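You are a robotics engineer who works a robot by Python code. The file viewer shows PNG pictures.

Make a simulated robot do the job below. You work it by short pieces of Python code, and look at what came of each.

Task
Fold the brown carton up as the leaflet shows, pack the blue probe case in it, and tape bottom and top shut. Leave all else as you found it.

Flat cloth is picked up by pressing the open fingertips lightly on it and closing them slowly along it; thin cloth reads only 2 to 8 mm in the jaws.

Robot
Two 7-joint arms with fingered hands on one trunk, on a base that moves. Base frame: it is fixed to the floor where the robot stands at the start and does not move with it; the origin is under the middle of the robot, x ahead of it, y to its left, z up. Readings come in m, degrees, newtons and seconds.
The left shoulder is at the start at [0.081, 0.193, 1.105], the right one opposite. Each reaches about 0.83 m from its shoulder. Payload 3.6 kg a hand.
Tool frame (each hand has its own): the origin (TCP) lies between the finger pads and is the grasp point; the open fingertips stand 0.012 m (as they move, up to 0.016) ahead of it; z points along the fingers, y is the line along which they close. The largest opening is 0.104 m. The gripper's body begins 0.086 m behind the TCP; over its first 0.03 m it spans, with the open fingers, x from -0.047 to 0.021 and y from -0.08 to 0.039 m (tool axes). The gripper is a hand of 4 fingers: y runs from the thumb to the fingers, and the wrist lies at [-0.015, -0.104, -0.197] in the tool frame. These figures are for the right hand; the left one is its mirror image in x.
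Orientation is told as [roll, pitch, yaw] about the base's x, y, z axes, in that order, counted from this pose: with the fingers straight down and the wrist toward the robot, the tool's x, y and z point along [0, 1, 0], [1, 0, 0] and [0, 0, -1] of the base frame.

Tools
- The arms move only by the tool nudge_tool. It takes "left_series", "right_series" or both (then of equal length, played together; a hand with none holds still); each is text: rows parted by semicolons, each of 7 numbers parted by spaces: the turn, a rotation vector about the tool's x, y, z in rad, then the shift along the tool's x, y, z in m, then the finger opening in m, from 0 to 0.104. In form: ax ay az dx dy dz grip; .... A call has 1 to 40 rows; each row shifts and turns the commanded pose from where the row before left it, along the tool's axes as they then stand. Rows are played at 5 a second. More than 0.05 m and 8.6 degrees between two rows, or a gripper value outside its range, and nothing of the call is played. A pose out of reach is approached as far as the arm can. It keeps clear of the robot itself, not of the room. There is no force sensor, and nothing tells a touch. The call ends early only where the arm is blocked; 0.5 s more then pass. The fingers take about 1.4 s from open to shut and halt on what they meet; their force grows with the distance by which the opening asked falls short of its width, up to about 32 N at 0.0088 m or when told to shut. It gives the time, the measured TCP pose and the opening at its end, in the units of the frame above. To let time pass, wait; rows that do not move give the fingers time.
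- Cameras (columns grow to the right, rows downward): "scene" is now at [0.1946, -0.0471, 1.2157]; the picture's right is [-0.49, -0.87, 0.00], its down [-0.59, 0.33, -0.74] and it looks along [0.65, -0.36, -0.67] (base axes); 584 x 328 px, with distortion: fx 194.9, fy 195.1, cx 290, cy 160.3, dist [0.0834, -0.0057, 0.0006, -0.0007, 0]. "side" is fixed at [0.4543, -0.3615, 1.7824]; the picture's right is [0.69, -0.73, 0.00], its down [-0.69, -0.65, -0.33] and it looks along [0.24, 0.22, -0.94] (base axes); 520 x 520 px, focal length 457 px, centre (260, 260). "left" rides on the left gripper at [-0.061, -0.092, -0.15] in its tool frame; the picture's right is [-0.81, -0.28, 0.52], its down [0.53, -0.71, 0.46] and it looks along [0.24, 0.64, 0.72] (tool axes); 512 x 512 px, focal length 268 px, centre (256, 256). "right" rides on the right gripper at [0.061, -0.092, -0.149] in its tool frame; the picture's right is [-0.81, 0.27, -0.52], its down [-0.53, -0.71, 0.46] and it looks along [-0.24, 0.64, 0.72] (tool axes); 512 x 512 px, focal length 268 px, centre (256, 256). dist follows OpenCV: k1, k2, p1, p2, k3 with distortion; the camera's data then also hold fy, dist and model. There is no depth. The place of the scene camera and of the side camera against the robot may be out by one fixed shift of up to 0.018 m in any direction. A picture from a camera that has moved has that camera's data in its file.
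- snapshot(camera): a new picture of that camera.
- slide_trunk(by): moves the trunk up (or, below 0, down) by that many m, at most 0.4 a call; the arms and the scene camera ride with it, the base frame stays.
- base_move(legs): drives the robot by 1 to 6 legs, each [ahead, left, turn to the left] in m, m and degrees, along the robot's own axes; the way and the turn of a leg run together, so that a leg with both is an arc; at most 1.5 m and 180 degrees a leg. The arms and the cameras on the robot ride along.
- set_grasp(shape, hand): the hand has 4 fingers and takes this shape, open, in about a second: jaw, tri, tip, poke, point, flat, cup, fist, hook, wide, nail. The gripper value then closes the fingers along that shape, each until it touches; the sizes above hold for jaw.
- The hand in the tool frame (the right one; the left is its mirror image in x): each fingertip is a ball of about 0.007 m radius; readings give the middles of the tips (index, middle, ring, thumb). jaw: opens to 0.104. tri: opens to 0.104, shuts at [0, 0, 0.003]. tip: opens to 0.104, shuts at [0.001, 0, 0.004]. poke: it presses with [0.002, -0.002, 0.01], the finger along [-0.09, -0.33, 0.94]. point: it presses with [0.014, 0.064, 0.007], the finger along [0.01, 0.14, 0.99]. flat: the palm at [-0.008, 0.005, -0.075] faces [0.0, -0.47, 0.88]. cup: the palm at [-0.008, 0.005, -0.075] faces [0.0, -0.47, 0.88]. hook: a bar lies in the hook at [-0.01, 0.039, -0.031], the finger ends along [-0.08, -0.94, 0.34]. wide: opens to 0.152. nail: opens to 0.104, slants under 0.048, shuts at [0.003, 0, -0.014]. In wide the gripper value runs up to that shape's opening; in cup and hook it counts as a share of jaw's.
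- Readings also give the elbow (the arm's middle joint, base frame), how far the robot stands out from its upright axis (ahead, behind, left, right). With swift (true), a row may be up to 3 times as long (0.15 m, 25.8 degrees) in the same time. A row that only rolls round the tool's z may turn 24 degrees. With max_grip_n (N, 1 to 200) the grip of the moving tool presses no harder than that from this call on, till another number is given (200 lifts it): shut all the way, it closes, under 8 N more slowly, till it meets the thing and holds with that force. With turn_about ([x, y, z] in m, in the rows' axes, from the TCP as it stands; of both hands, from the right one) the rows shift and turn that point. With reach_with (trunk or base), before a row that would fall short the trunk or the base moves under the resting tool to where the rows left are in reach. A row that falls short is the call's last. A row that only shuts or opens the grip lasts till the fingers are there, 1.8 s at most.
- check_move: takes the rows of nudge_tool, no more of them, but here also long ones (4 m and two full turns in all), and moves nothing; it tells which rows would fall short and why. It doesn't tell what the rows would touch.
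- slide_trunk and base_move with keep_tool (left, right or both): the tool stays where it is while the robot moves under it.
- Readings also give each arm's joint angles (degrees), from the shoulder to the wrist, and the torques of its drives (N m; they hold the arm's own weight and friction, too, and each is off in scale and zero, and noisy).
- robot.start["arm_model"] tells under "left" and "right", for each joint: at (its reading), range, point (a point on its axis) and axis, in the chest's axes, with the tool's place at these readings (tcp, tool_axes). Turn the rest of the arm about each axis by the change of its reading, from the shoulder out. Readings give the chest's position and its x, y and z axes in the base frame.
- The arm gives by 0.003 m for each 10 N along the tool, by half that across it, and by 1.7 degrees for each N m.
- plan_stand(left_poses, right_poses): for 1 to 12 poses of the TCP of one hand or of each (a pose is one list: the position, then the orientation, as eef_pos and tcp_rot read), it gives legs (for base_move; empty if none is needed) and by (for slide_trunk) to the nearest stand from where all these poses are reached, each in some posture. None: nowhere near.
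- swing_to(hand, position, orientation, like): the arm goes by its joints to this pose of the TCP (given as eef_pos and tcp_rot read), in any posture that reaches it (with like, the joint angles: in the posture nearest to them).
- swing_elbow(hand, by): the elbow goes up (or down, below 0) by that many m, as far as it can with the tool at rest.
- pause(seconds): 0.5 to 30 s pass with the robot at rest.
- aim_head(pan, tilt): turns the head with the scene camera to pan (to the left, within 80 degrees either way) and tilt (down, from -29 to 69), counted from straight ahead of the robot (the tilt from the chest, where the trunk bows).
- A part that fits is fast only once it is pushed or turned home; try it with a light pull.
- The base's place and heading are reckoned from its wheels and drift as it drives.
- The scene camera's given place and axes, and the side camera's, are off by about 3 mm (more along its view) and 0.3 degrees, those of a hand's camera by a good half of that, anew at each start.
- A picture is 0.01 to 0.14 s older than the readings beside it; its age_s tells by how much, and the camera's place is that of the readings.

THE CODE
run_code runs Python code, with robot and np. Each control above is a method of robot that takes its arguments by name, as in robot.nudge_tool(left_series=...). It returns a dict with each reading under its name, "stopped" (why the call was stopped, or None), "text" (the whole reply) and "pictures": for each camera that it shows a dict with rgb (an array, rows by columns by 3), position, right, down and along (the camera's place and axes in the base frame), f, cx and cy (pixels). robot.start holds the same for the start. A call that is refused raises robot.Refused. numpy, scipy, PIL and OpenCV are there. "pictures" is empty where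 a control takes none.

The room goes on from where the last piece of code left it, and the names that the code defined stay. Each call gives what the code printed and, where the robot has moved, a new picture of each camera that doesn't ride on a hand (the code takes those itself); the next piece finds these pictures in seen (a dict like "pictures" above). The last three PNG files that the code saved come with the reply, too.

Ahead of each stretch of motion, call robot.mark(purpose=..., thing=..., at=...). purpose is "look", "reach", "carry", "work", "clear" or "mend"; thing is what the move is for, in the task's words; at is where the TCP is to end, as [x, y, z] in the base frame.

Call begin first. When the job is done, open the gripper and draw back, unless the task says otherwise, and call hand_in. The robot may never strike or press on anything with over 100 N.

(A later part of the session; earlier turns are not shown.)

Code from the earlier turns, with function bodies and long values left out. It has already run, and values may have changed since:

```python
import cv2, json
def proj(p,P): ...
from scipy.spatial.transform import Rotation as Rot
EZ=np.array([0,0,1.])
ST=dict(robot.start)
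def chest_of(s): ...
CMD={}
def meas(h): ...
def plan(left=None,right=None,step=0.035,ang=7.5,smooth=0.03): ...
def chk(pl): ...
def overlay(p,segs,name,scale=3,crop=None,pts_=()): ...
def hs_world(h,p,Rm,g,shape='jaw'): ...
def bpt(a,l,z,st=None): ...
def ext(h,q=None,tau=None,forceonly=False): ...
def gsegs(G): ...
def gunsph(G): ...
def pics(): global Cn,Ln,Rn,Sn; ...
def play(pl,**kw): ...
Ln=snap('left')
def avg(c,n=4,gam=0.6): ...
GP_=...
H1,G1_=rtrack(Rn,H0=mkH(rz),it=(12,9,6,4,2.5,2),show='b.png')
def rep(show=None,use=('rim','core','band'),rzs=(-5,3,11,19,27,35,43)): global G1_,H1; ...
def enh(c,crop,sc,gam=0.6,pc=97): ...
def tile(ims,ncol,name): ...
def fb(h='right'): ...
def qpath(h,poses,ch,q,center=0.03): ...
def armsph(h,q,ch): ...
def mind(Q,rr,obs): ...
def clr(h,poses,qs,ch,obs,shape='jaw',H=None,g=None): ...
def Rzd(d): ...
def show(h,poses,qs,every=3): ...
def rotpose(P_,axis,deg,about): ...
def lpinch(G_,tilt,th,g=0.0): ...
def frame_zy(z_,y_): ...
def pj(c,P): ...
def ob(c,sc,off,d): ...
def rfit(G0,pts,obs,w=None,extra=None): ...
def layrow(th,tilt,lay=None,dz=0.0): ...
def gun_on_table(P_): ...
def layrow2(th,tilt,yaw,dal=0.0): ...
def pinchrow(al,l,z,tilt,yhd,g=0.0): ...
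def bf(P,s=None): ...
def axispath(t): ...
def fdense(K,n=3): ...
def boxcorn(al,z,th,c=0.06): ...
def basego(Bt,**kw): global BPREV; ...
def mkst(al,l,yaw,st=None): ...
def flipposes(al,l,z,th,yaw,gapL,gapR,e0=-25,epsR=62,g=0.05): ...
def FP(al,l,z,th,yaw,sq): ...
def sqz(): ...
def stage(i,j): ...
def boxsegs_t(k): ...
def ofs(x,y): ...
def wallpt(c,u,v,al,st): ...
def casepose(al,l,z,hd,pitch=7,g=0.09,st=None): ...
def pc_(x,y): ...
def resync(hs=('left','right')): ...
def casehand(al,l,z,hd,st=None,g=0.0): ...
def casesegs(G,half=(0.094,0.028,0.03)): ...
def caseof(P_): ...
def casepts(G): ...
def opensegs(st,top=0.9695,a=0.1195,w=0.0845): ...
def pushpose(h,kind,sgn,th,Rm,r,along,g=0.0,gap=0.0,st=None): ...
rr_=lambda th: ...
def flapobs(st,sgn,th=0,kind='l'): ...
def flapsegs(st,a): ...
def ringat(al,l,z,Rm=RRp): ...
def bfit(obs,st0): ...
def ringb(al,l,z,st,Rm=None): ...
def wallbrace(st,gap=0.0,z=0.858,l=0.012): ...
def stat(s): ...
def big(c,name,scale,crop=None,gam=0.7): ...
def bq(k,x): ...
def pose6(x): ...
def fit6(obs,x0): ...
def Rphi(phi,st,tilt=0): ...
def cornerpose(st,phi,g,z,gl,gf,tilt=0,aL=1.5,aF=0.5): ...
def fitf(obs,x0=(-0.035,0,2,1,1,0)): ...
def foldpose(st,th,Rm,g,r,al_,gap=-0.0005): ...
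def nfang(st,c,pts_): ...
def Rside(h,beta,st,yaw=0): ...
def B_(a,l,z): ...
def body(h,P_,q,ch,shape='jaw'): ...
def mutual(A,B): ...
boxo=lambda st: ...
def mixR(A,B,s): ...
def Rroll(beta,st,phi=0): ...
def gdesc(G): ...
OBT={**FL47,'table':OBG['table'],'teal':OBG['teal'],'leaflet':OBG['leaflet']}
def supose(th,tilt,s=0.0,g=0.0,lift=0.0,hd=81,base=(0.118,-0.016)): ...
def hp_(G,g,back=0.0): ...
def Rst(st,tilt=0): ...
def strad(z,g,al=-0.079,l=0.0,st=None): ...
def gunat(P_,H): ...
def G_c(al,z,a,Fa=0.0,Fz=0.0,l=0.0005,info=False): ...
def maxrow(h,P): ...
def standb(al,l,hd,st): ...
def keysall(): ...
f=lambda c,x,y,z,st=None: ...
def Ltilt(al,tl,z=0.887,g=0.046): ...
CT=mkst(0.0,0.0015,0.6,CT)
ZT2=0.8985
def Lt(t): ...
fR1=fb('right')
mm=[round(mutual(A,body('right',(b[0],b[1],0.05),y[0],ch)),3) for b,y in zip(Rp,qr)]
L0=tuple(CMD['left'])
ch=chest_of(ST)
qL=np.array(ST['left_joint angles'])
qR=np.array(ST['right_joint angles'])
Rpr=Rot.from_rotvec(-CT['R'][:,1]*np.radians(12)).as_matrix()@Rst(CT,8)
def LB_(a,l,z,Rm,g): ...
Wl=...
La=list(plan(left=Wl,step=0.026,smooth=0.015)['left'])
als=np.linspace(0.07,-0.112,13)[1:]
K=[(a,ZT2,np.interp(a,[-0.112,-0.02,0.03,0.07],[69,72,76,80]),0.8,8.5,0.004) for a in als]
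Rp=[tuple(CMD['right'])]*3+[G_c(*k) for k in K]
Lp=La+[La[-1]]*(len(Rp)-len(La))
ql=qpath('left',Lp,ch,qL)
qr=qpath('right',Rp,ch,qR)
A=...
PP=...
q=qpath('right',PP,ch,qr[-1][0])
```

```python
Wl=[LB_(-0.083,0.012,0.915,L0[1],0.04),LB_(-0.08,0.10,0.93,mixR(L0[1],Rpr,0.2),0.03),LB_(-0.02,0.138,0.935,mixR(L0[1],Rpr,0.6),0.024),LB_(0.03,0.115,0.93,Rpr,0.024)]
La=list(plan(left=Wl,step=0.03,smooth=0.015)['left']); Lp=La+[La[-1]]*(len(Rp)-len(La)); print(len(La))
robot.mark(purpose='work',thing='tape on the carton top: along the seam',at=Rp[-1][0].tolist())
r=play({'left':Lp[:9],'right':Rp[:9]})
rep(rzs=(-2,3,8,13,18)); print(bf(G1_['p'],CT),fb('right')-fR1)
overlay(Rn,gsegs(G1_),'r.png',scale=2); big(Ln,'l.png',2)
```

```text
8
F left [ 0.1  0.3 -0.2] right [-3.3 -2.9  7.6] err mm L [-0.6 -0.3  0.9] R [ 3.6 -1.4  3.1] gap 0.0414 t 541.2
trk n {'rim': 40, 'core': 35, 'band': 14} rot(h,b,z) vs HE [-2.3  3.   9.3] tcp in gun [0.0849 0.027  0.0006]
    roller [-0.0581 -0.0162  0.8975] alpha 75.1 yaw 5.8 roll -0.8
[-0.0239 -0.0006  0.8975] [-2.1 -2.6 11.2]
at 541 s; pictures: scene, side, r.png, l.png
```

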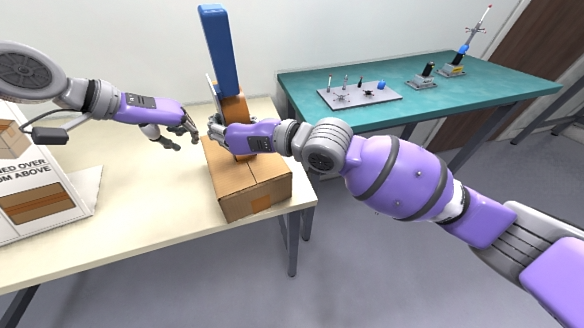

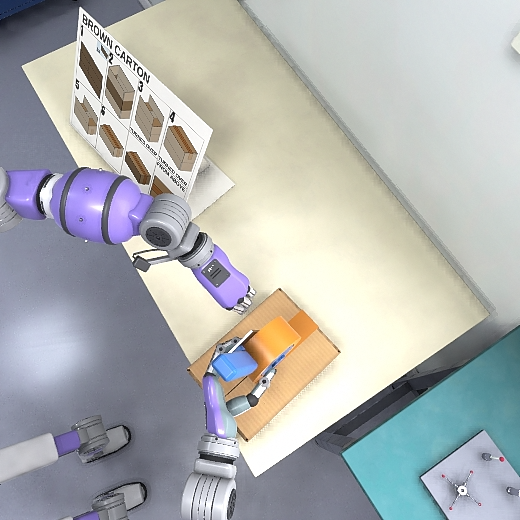

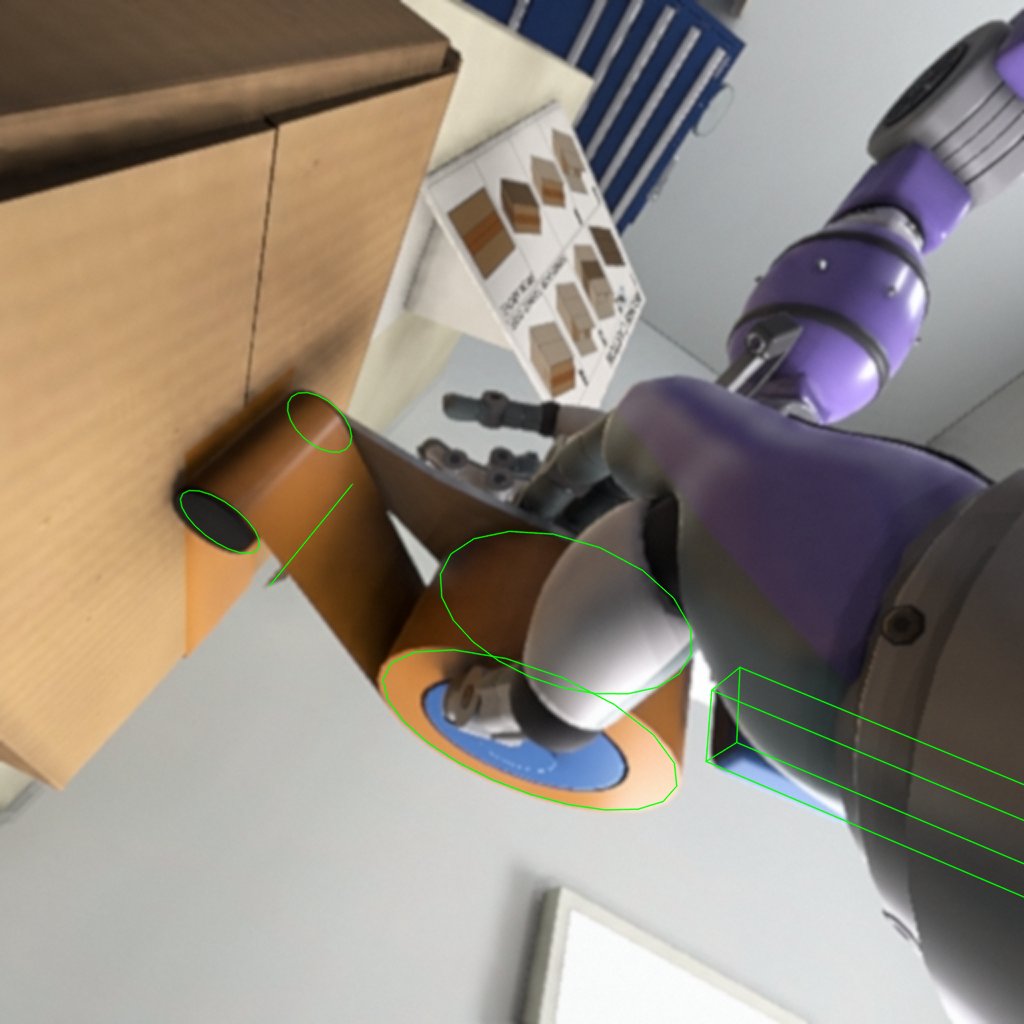

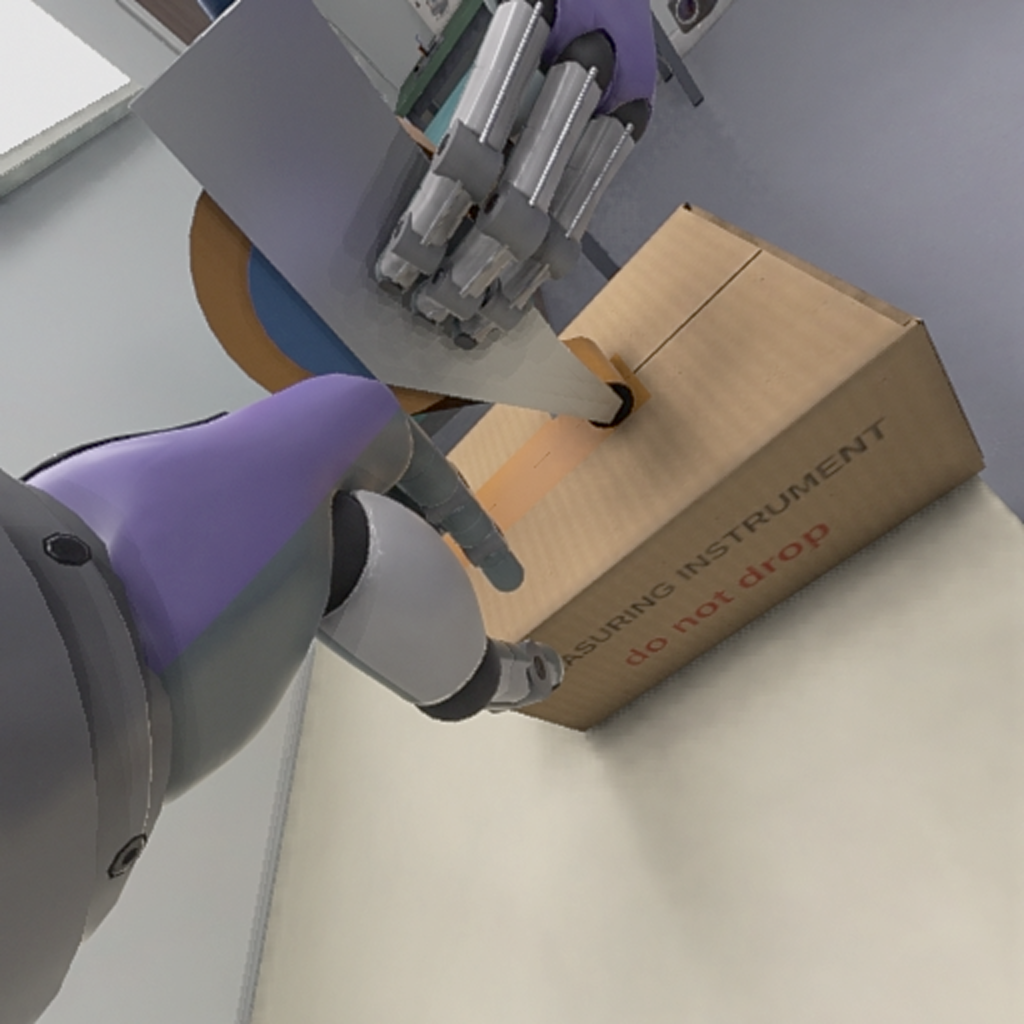

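```python
print('seam near',f(Rn,277,124,0.886),'corner',f(Rn,458,72,0.886),'L seam',f(Ln,760,251,0.885),'nl',f(Ln,921,321,0.882),'nr',f(Ln,686,206,0.882))
Rq_=Rp[9:]+[Rp[-1]]*3
Lq_=[La[-1]]*2+[LB_(0.035,l,z,Rpr,0.024) for l,z in ((0.095,0.928),(0.07,0.925),(0.045,0.921),(0.022,0.916),(0.006,0.908),(0.002,0.898),(0.002,0.889))]
ql=qpath('left',Lq_,ch,np.array(ST['left_joint angles'])); qr=qpath('right',Rq_,ch,np.array(ST['right_joint angles']))
mm=[]
for k in range(len(Rq_)):
    A=body('left',Lq_[k],ql[k][0],ch,'tip'); B=body('right',(Rq_[k][0],Rq_[k][1],0.05),qr[k][0],ch); Gs=gunsph(gunat(Rq_[k],H1)); mm.append((round(mutual(A,B),3),round(mutual(A,Gs),3),int(ql[k][2])))
print(mm, bf(hs_world('left',*Lq_[-1],'tip')[0][[0,15]],CT))
if min(min(m[:2]) for m in mm)>0.02 and chk({'left':Lq_,'right':Rq_}):
    robot.mark(purpose='work',thing='tape on the carton top: along the seam',at=Rq_[-1][0].tolist())
    r=play({'left':Lq_,'right':Rq_})
    rep(rzs=(-2,3,8,13,18)); print(bf(G1_['p'],CT),fb('right')-fR1)
    overlay(Rn,gsegs(G1_),'r.png',scale=2); big(Ln,'l.png',2)
```

```text
seam near [-0.1197 -0.0013  0.886 ] corner [-0.1199  0.0799  0.886 ] L seam [-0.1192 -0.0042  0.885 ] nl [-0.1245  0.0836  0.882 ] nr [-0.1228 -0.0905  0.882 ]
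[(0.057, 0.046, 51), (0.07, 0.047, 51), (0.074, 0.039, 51), (0.079, 0.029, 51), (0.088, 0.028, 52), (0.1, 0.038, 53), (0.085, 0.035, 54), (0.08, 0.037, 54), (0.08, 0.036, 55)] [[ 0.0313 -0.0157  0.8865]
 [ 0.038   0.023   0.8834]]
check 9 rows: every row is in reach
left fingertips at the last pose, as now bent (base frame): [[0.574, -0.318, 0.887], [0.575, -0.288, 0.935], [0.589, -0.285, 0.946], [0.578, -0.279, 0.883]]
right fingertips at the last pose, as now bent (base frame): [[0.427, -0.259, 0.974], [0.427, -0.258, 0.99], [0.426, -0.258, 1.007], [0.423, -0.321, 0.985]]
F left [-5.4  7.7 19.3] right [-2.4 -2.   6.6] err mm L [-0.6 -0.1 12.9] R [ 1.7 -3.7  3.5] gap 0.0414 t 543.3
trk n {'rim': 40, 'core': 35, 'band': 13} rot(h,b,z) vs HE [-2.6  3.6  7.8] tcp in gun [ 0.085   0.027  -0.0006]
    roller [-0.1497 -0.0251  0.8976] alpha 71.6 yaw 5.5 roll -0.2
[-0.116  -0.0004  0.8976] [-1.2 -1.7 10.2]
at 543 s; pictures: scene, side, r.png, l.png
```

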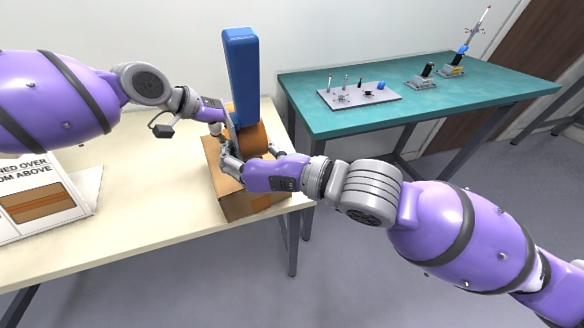

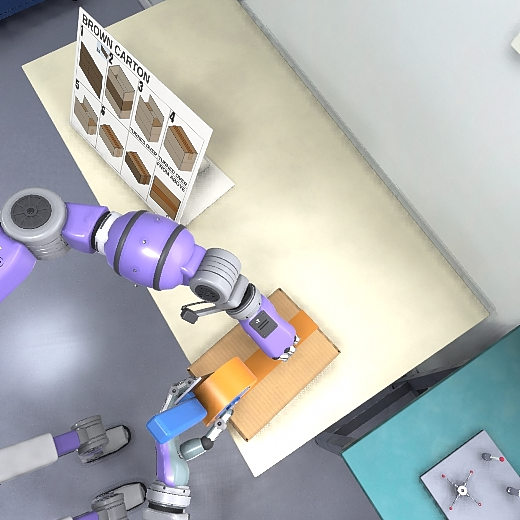

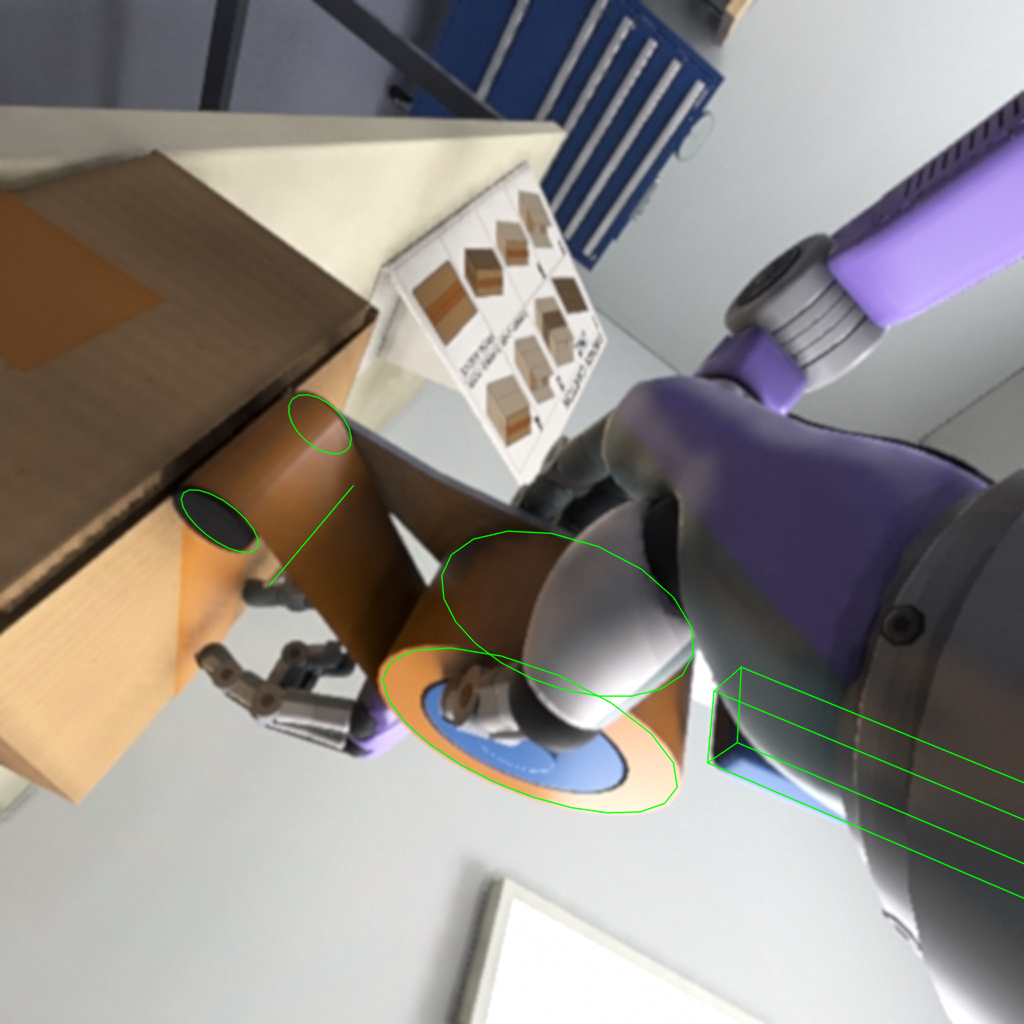

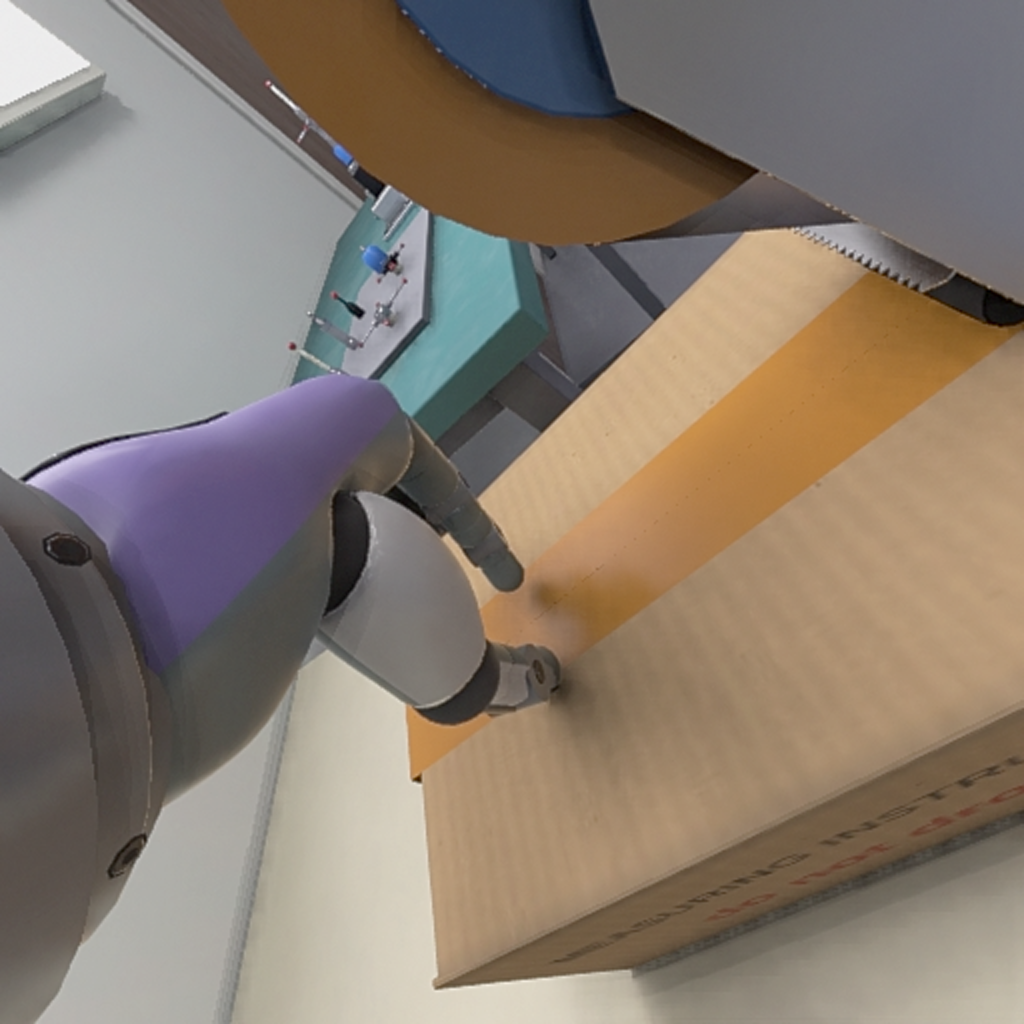

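```python
print('bnl',f(Rn,157,152,0.781),'hnl',f(Rn,377,315,0.884),'bottom edge',f(Rn,8,187,0.781),'top edge',f(Rn,0,612,0.882), f(Rn,0,634,0.886))
for al in (-0.122,-0.124): print(al,'bnl',wallpt(Rn,78.3,75.8,al,CT),'hnl',wallpt(Rn,188,157,al,CT),'oldtape',wallpt(Rn,82.3,149.8,al,CT),wallpt(Rn,12.3,185.8,al,CT))
print(bf(meas('right')[0],CT),bf(CMD['right'][0],CT))
GP_.update(piv=np.array([0.0848,0.027,-0.0003]),rh=-2.5,rb=3.4,d0=8.0)
print(bf(G_c(-0.116,0.8978,71.6,0.5,10,0.004,info=True)[0],CT))
```

```text
bnl [-0.1217  0.0885  0.781 ] hnl [-0.1239  0.0827  0.884 ] bottom edge [-0.1235  0.0287  0.781 ] top edge [-0.125  -0.0727  0.882 ] [-0.1262 -0.0763  0.886 ]
-0.122 bnl [-0.122   0.0881  0.7814] hnl [-0.122   0.0851  0.883 ] oldtape [-0.122   0.0275  0.8359] [-0.122  -0.0211  0.8357]
-0.124 bnl [-0.124   0.0855  0.7836] hnl [-0.124   0.0826  0.8838] oldtape [-0.124   0.0257  0.8373] [-0.124  -0.0221  0.8372]
[-0.1174 -0.0008  0.9868] [-0.1187  0.003   0.9833]
M -0.07 de 6.8
[-0.1191  0.0037  0.9832]
at 543 s; pictures: none, as the robot has not moved
```

```python
LW=0.0045
K=[(-0.1185,0.8985,69.5,0.5,4),(-0.124,0.9005,63,0.8,0),(-0.130,0.8985,56.5,0.8,0.3),(-0.1352,0.893,50,0.6,0.6),(-0.138,0.886,43.5,0.3,0.8),(-0.1375,0.880,38,0,1),(-0.135,0.876,35.5,-2.5,1),(-0.135,0.874,35,-5.5,1)]
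Rp=[G_c(*k,l=LW) for k in K]; print(maxrow('right',Rp)); G_c(*K[-1],info=True)
ch=chest_of(ST); qr=qpath('right',Rp,ch,np.array(ST['right_joint angles'])); print([int(q[2]) for q in qr],clr('right',Rp,qr,ch,{'box':boxo(CT),'table':OBT['table']},g=0.05))
if maxrow('right',Rp)[0]<8.5 and chk({'right':Rp}):
    robot.mark(purpose='work',thing='tape on the carton top: near end wall',at=Rp[-1][0].tolist())
    r=play({'right':Rp})
    rep(rzs=(-2,3,8,13,18,24)); print(bf(G1_['p'],CT),fb('right')-fR1)
    overlay(Rn,gsegs(G1_),'r.png',scale=2); big(Ln,'l.png',2)
```

```text
(np.float64(6.313887471201645), np.float64(0.017189611910587876))
M 0.19 de 11.2
[10, 8, 8, 10, 14, 19, 24, 28] {}
check 8 rows: every row is in reach
right fingertips at the last pose, as now bent (base frame): [[0.361, -0.254, 0.94], [0.351, -0.252, 0.953], [0.34, -0.251, 0.965], [0.352, -0.315, 0.948]]
F left [-4.6  7.1 18.4] right [-1.1  1.2 -2. ] err mm L [ 0.2  0.1 11.9] R [-0.7 -0.3 -2.1] gap 0.0415 t 545.4
trk n {'rim': 41, 'core': 35, 'band': 14} rot(h,b,z) vs HE [-2.6  3.  11. ] tcp in gun [0.0828 0.0277 0.0007]
    roller [-0.1719 -0.0242  0.8733] alpha 35.2 yaw 5.7 roll -0.6
[-0.138   0.0027  0.8733] [0.1 1.5 1.6]
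at 545 s; pictures: scene, side, r.png, l.png
```

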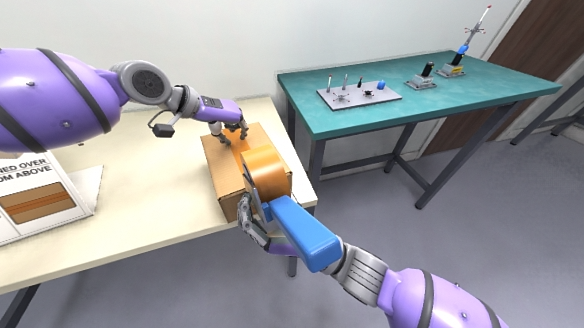

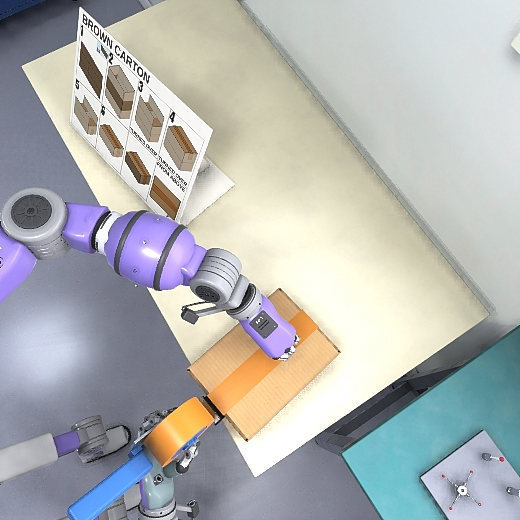

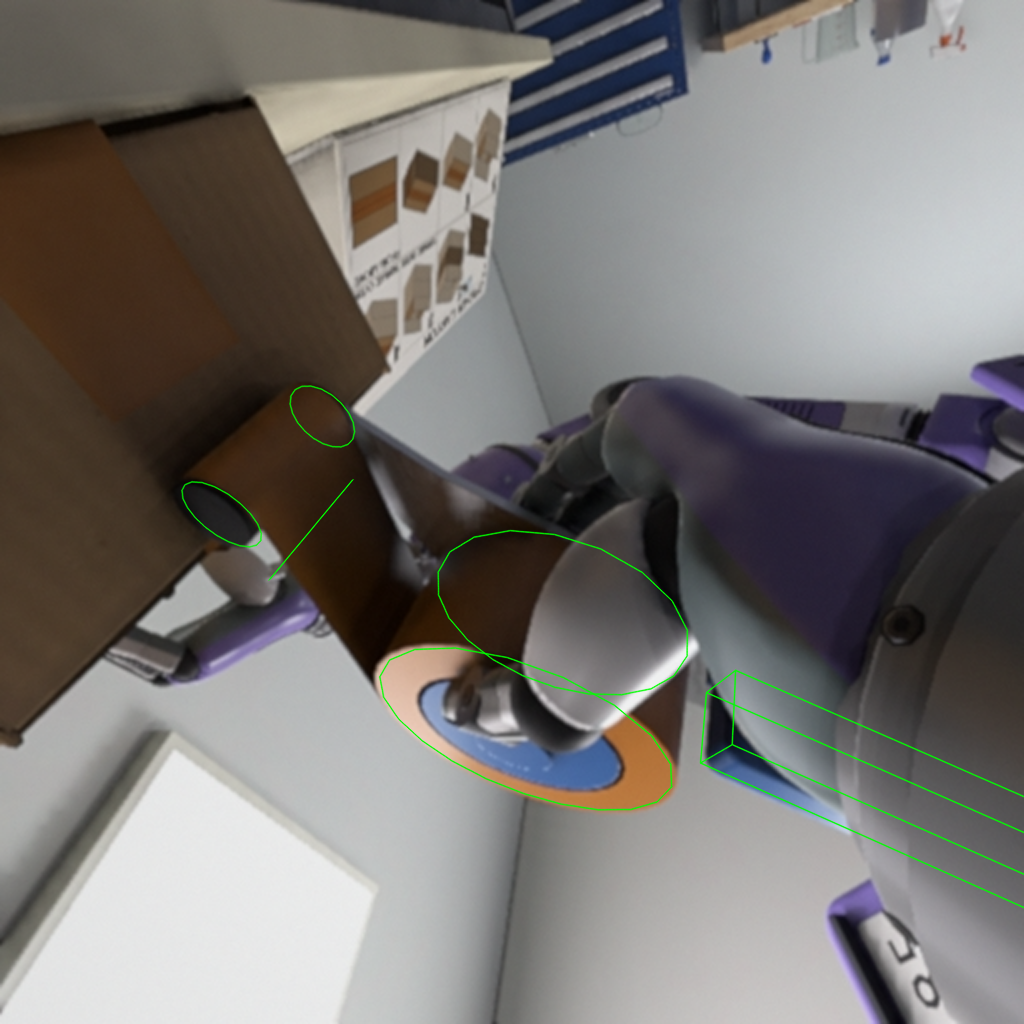

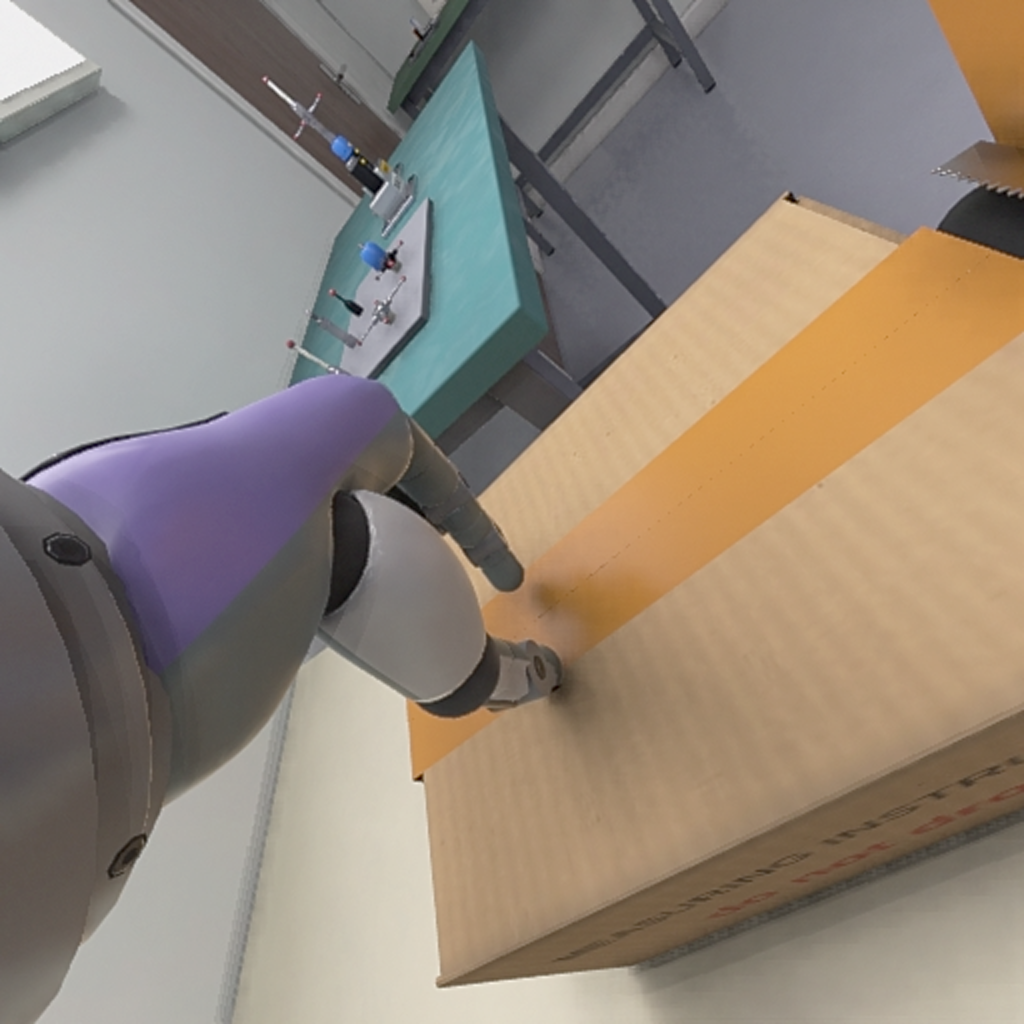

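```python
A_=avg('right',10,1.0)
def wallv(c,al,st,sc=6000,lr=(-0.07,0.07),zr=(0.78,0.90),gam=0.7):
    ls=np.arange(lr[1],lr[0],-1/sc);zs=np.arange(zr[1],zr[0],-1/sc);Lg,Z=np.meshgrid(ls,zs)
    P=np.r_[st['p'][:2],0]+al*st['R'][:,0]+Lg.reshape(-1,1)*st['R'][:,1]+Z.reshape(-1,1)*EZ;uv=proj(c,P).reshape(*Lg.shape,2).astype(np.float32)
    im=cv2.remap(np.asarray(c['rgb']).astype(np.float32),uv[...,0]-0.5,uv[...,1]-0.5,cv2.INTER_CUBIC).clip(0,255)
    im=(255*(im/(1.7*np.percentile(im[...,0],50))).clip(0,1)**gam).astype(np.uint8)
    for z in np.arange(zr[0]+0.01,zr[1],0.01):
        v=int((zr[1]-z)*sc);cv2.line(im,(0,v),(25,v),(0,200,0),1);cv2.putText(im,'%.2f'%z,(27,v+4),0,0.45,(0,255,0),1)
    return im
tile([enh(A_,(20,150,200,320),5,0.8,60),wallv(A_,-0.1235,CT)],2,'t.png')
print(ext('right'),ST['right_joint torques'])
```

```text
[-8.9   1.99  1.78 -0.18  1.51 -1.48] [8.47, 2.89, 6.36, 6.28, 0.43, 1.52, -0.12]
at 545 s; pictures: t.png
```

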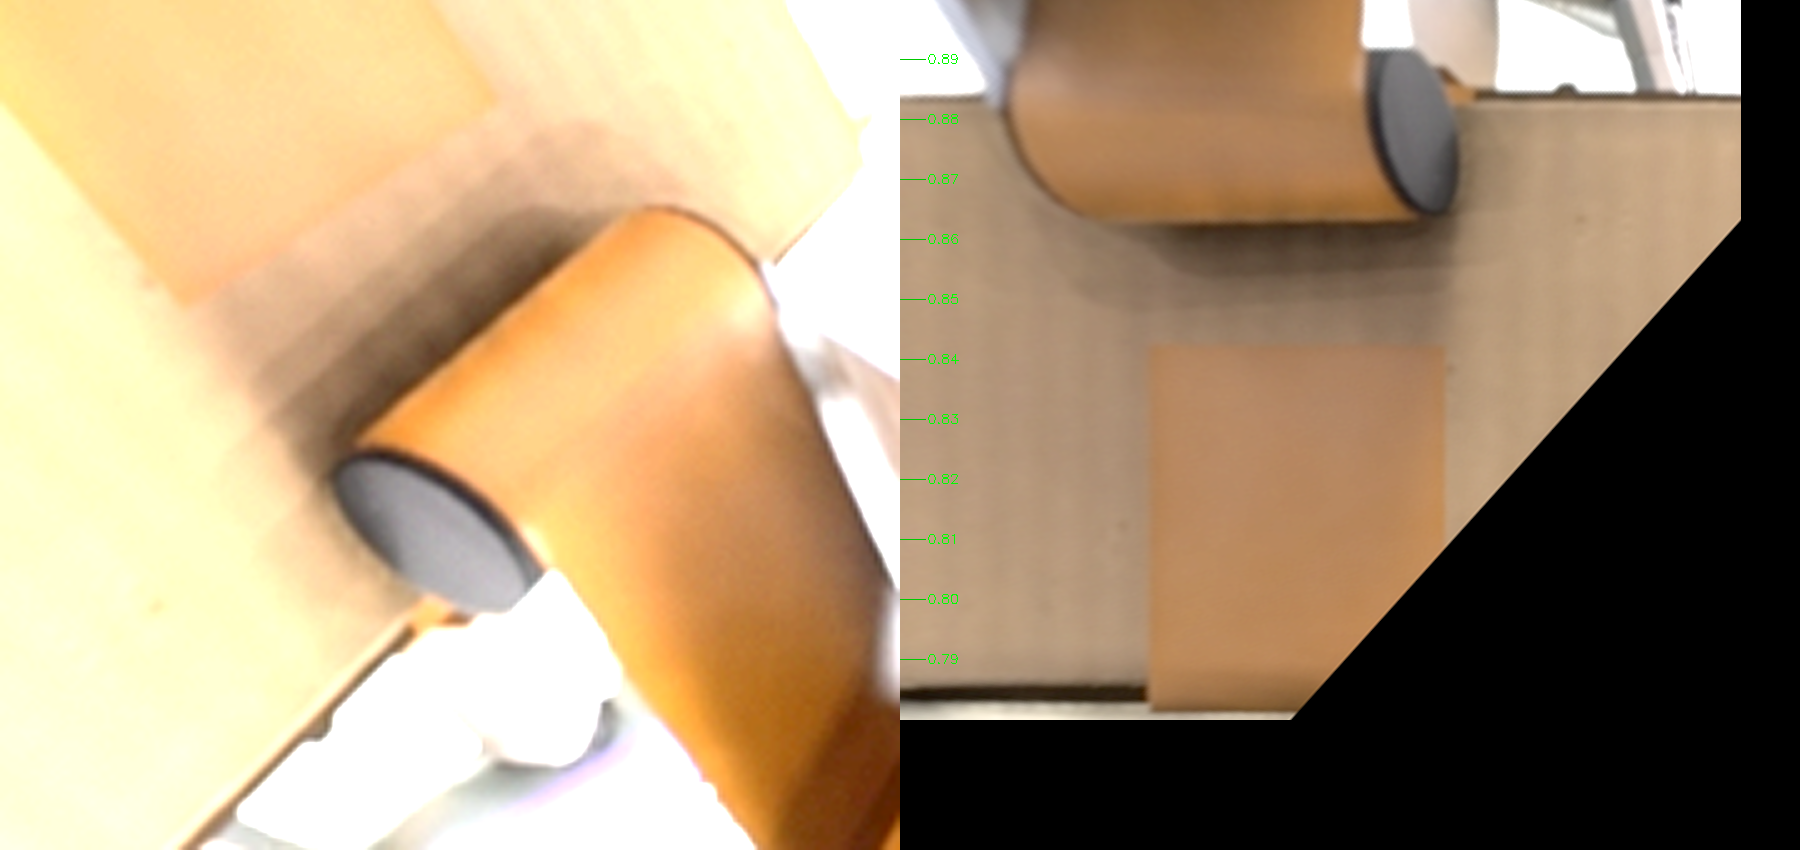

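```python
K=[(-0.1335,0.874,33,-6.5,1),(-0.1335,0.867,32,-6.5,1),(-0.1335,0.859,32,-6.5,1)]
Rp=[G_c(*k,l=LW-0.001) for k in K]
robot.mark(purpose='work',thing='tape on the carton top: near end wall',at=Rp[-1][0].tolist())
r=play({'right':Rp})
rep(rzs=(3,8,13,18,24)); print(bf(G1_['p'],CT),ext('right'))
A_=avg('right',10,1.0); tile([enh(A_,(20,150,200,320),4,0.8,85),wallv(A_,-0.1235,CT)],2,'t.png')
```

```text
F left [-2.   6.2 16.7] right [ 0.1  2.6 -1. ] err mm L [1.4 0.2 9.9] R [-1.4 -2.5 -0.4] gap 0.0415 t 546.5
trk n {'rim': 41, 'core': 35, 'band': 14} rot(h,b,z) vs HE [-2.   2.3 11.6] tcp in gun [0.0863 0.0273 0.0005]
    roller [-0.1669 -0.0284  0.8589] alpha 31.6 yaw 4.9 roll -1.4
[-0.1334 -0.0021  0.8589] [-9.57  2.64  4.62 -0.43  2.16 -1.43]
at 546 s; pictures: scene, side, t.png
```

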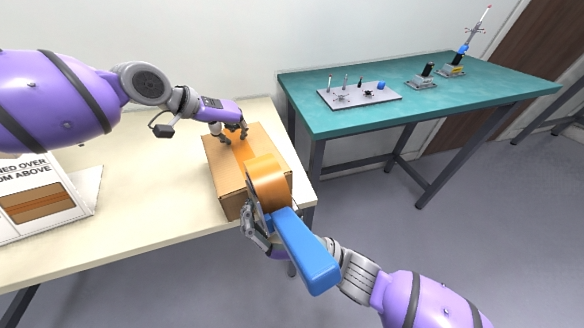

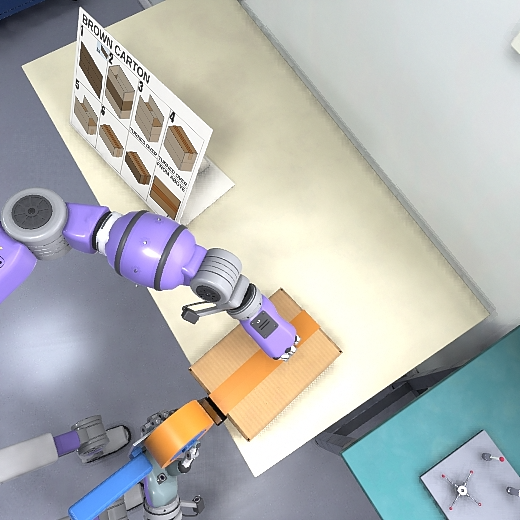

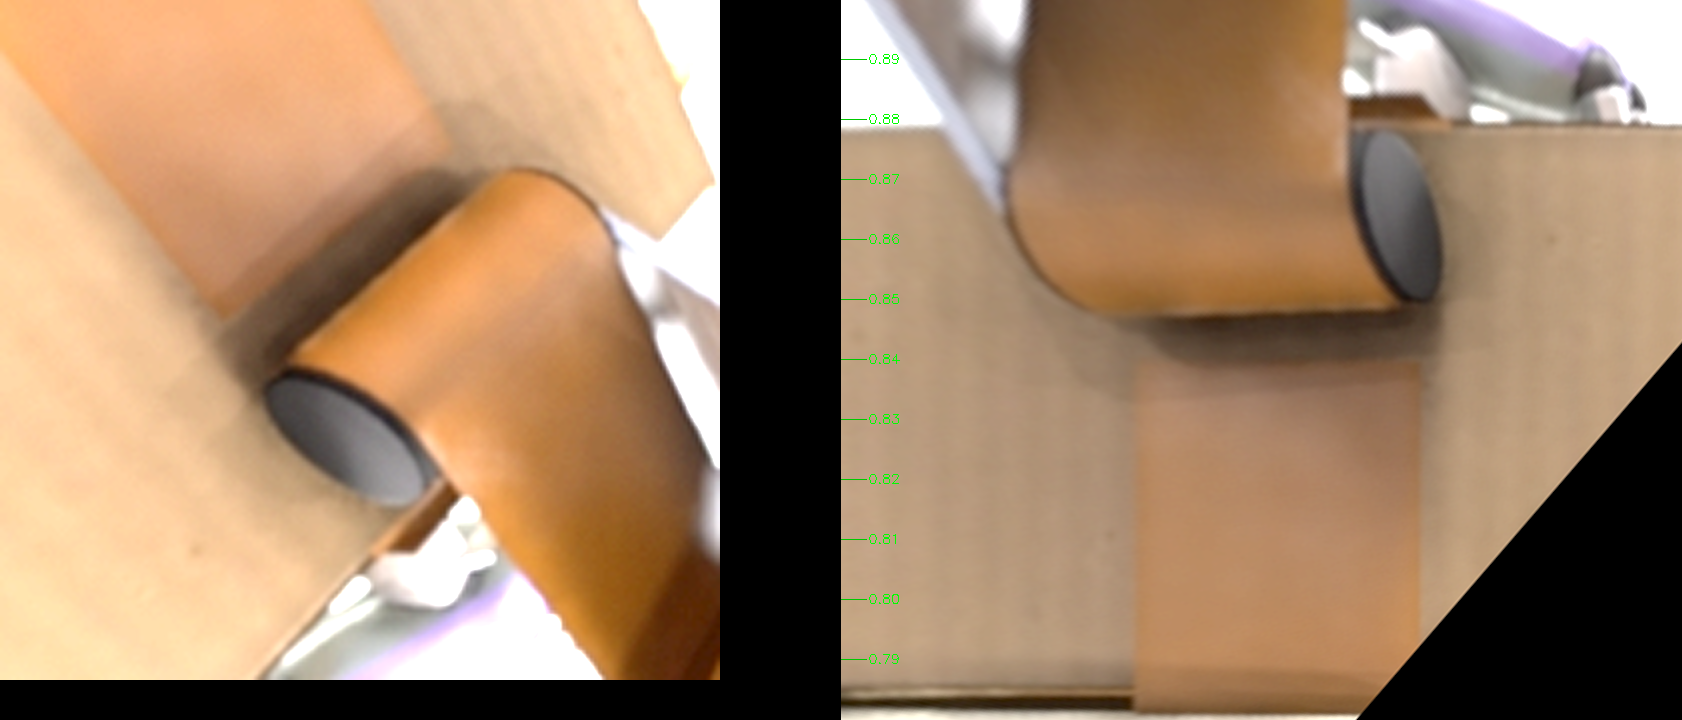

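```python
aa,ay=CT['R'][:,0],CT['R'][:,1]
L1=(CMD['left'][0]+ay*0.003-aa*0.003-EZ*0.002,CMD['left'][1],CMD['left'][2])
K=[(-0.1335,0.864,28,-6,1),(-0.133,0.871,24.5,-7,1),(-0.1325,0.873,23,-9,1)]
Rp=[G_c(*k,l=LW) for k in K]; G_c(*K[-1],info=True)
ch=chest_of(ST); qr=qpath('right',Rp,ch,np.array(ST['right_joint angles'])); show('right',Rp,qr,1); print(clr('right',Rp,qr,ch,{'box':boxo(CT),'table':OBT['table']},g=0.05),maxrow('right',Rp))
Gq=gunat(Rp[-1],H1); print('butt',bf(Gq['p']+Gq['R']@[0.293,0.03,0],CT),'chest',bf(ch[1],CT),'gun-arm',mutual(gunsph(Gq),armsph('right',qr[-1][0],ch)))
if chk({'right':Rp}):
    robot.mark(purpose='work',thing='tape on the carton top: near end wall',at=Rp[-1][0].tolist())
    r=play({'left':[L1]*3,'right':Rp})
    rep(rzs=(3,8,13,18,24)); print(bf(G1_['p'],CT),ext('right'))
    A_=avg('right',10,1.0); tile([enh(A_,(20,150,200,320),4,0.8,85),wallv(A_,-0.1215,CT)],2,'t.png')
```

```text
M 0.27 de 12.7
right 0 [-0.229 -0.028  0.928] e 0.000 m 36 [ 28  32 -41 108  -7  41 -88] el [-0.63 -0.28  0.87] wr [-0.38 -0.15  0.81]
right 1 [-0.232 -0.029  0.932] e 0.000 m 38 [ 26  28 -36 105 -14  46 -84] el [-0.64 -0.26  0.86] wr [-0.37 -0.15  0.81]
right 2 [-0.233 -0.029  0.932] e 0.000 m 41 [ 26  24 -34 103 -18  51 -83] el [-0.63 -0.24  0.85] wr [-0.37 -0.15  0.8 ]
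right 2 [-0.233 -0.029  0.932] e 0.000 m 41 [ 26  24 -34 103 -18  51 -83] el [-0.63 -0.24  0.85] wr [-0.37 -0.15  0.8 ]
{} (np.float64(3.9054219080954664), np.float64(0.004914145054895188))
butt [-0.3899  0.0079  1.0113] chest [-0.5293  0.1265  1.1511] gun-arm 0.0942759885035084
check 3 rows: every row is in reach
right fingertips at the last pose, as now bent (base frame): [[0.352, -0.254, 0.928], [0.339, -0.251, 0.939], [0.324, -0.25, 0.948], [0.339, -0.314, 0.936]]
F left [ 3.3  3.4 18.1] right [-2.6  1.2 -2.3] err mm L [ 3.6 -1.9 12.1] R [-0.2 -3.2 -1.7] gap 0.0415 t 547.6
trk n {'rim': 42, 'core': 31, 'band': 14} rot(h,b,z) vs HE [-2.   2.7 13.8] tcp in gun [ 0.0828  0.0289 -0.0005]
    roller [-0.1696 -0.0264  0.87  ] alpha 24.2 yaw 5.6 roll -1.1
[-0.1359  0.0003  0.87  ] [-12.35   1.01   3.59  -0.6    2.34  -1.08]
at 548 s; pictures: scene, side, t.png
```

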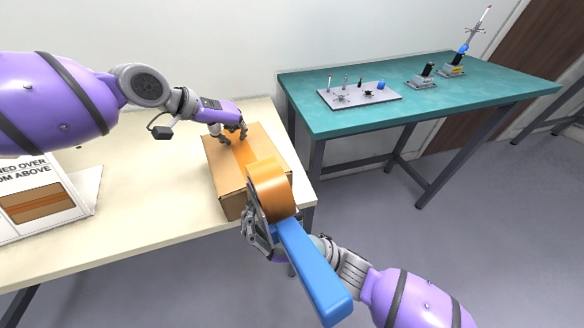

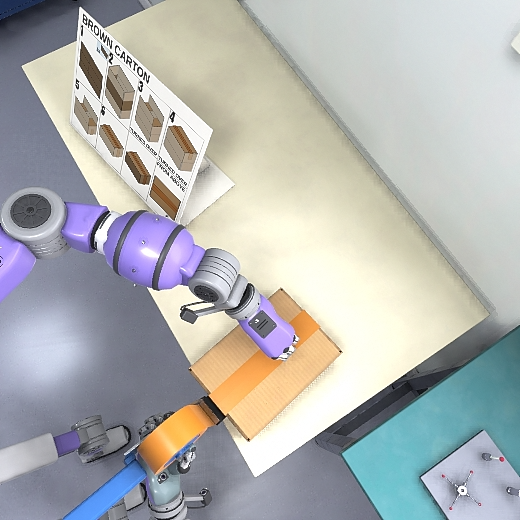

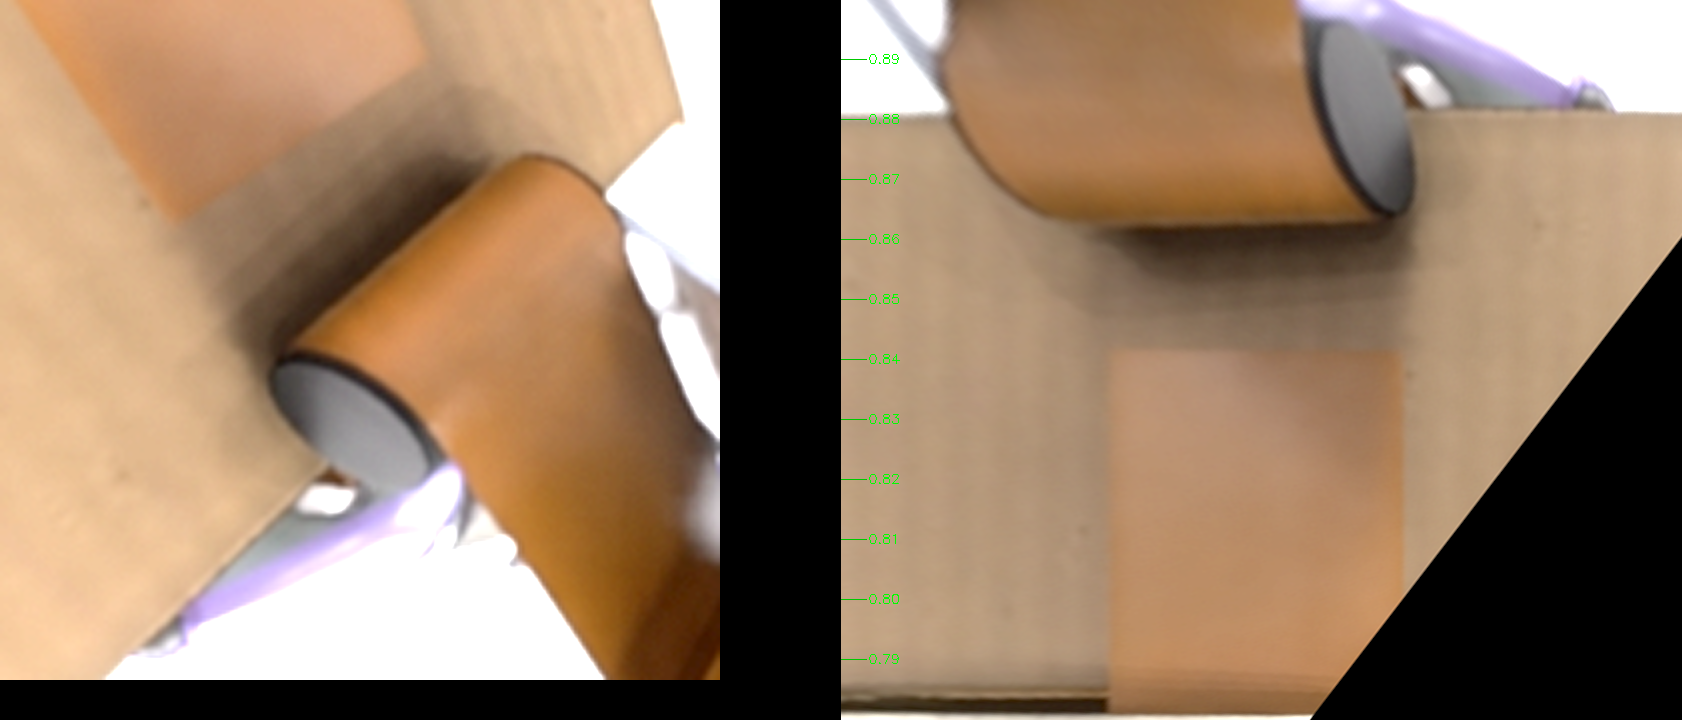

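```python
K=[(-0.1325,z,23,-9,1) for z in (0.867,0.861,0.855)]
Rp=[G_c(*k,l=LW) for k in K]
r=play({'right':Rp})
rep(rzs=(3,8,13,18,24)); print(bf(G1_['p'],CT),ext('right'))
A_=avg('right',10,1.0); tile([enh(A_,(20,150,200,320),4,0.8,85),wallv(A_,-0.1215,CT)],2,'t.png'); big(Ln,'l.png',4,(400,40,512,160))
```

```text
F left [ 7.2  0.6 17.8] right [-3.5  1.1 -1.1] err mm L [ 4.3 -2.1 12.8] R [-0.7 -2.5 -0.7] gap 0.0415 t 548.8
trk n {'rim': 42, 'core': 33, 'band': 13} rot(h,b,z) vs HE [-2.   2.8 14.1] tcp in gun [0.0842 0.0279 0.0005]
    roller [-0.1684 -0.0263  0.8531] alpha 24.3 yaw 5.6 roll -0.9
[-0.1347  0.0002  0.8531] [-12.92   1.22   5.31  -0.68   2.37  -1.13]
at 549 s; pictures: scene, side, t.png, l.png
```

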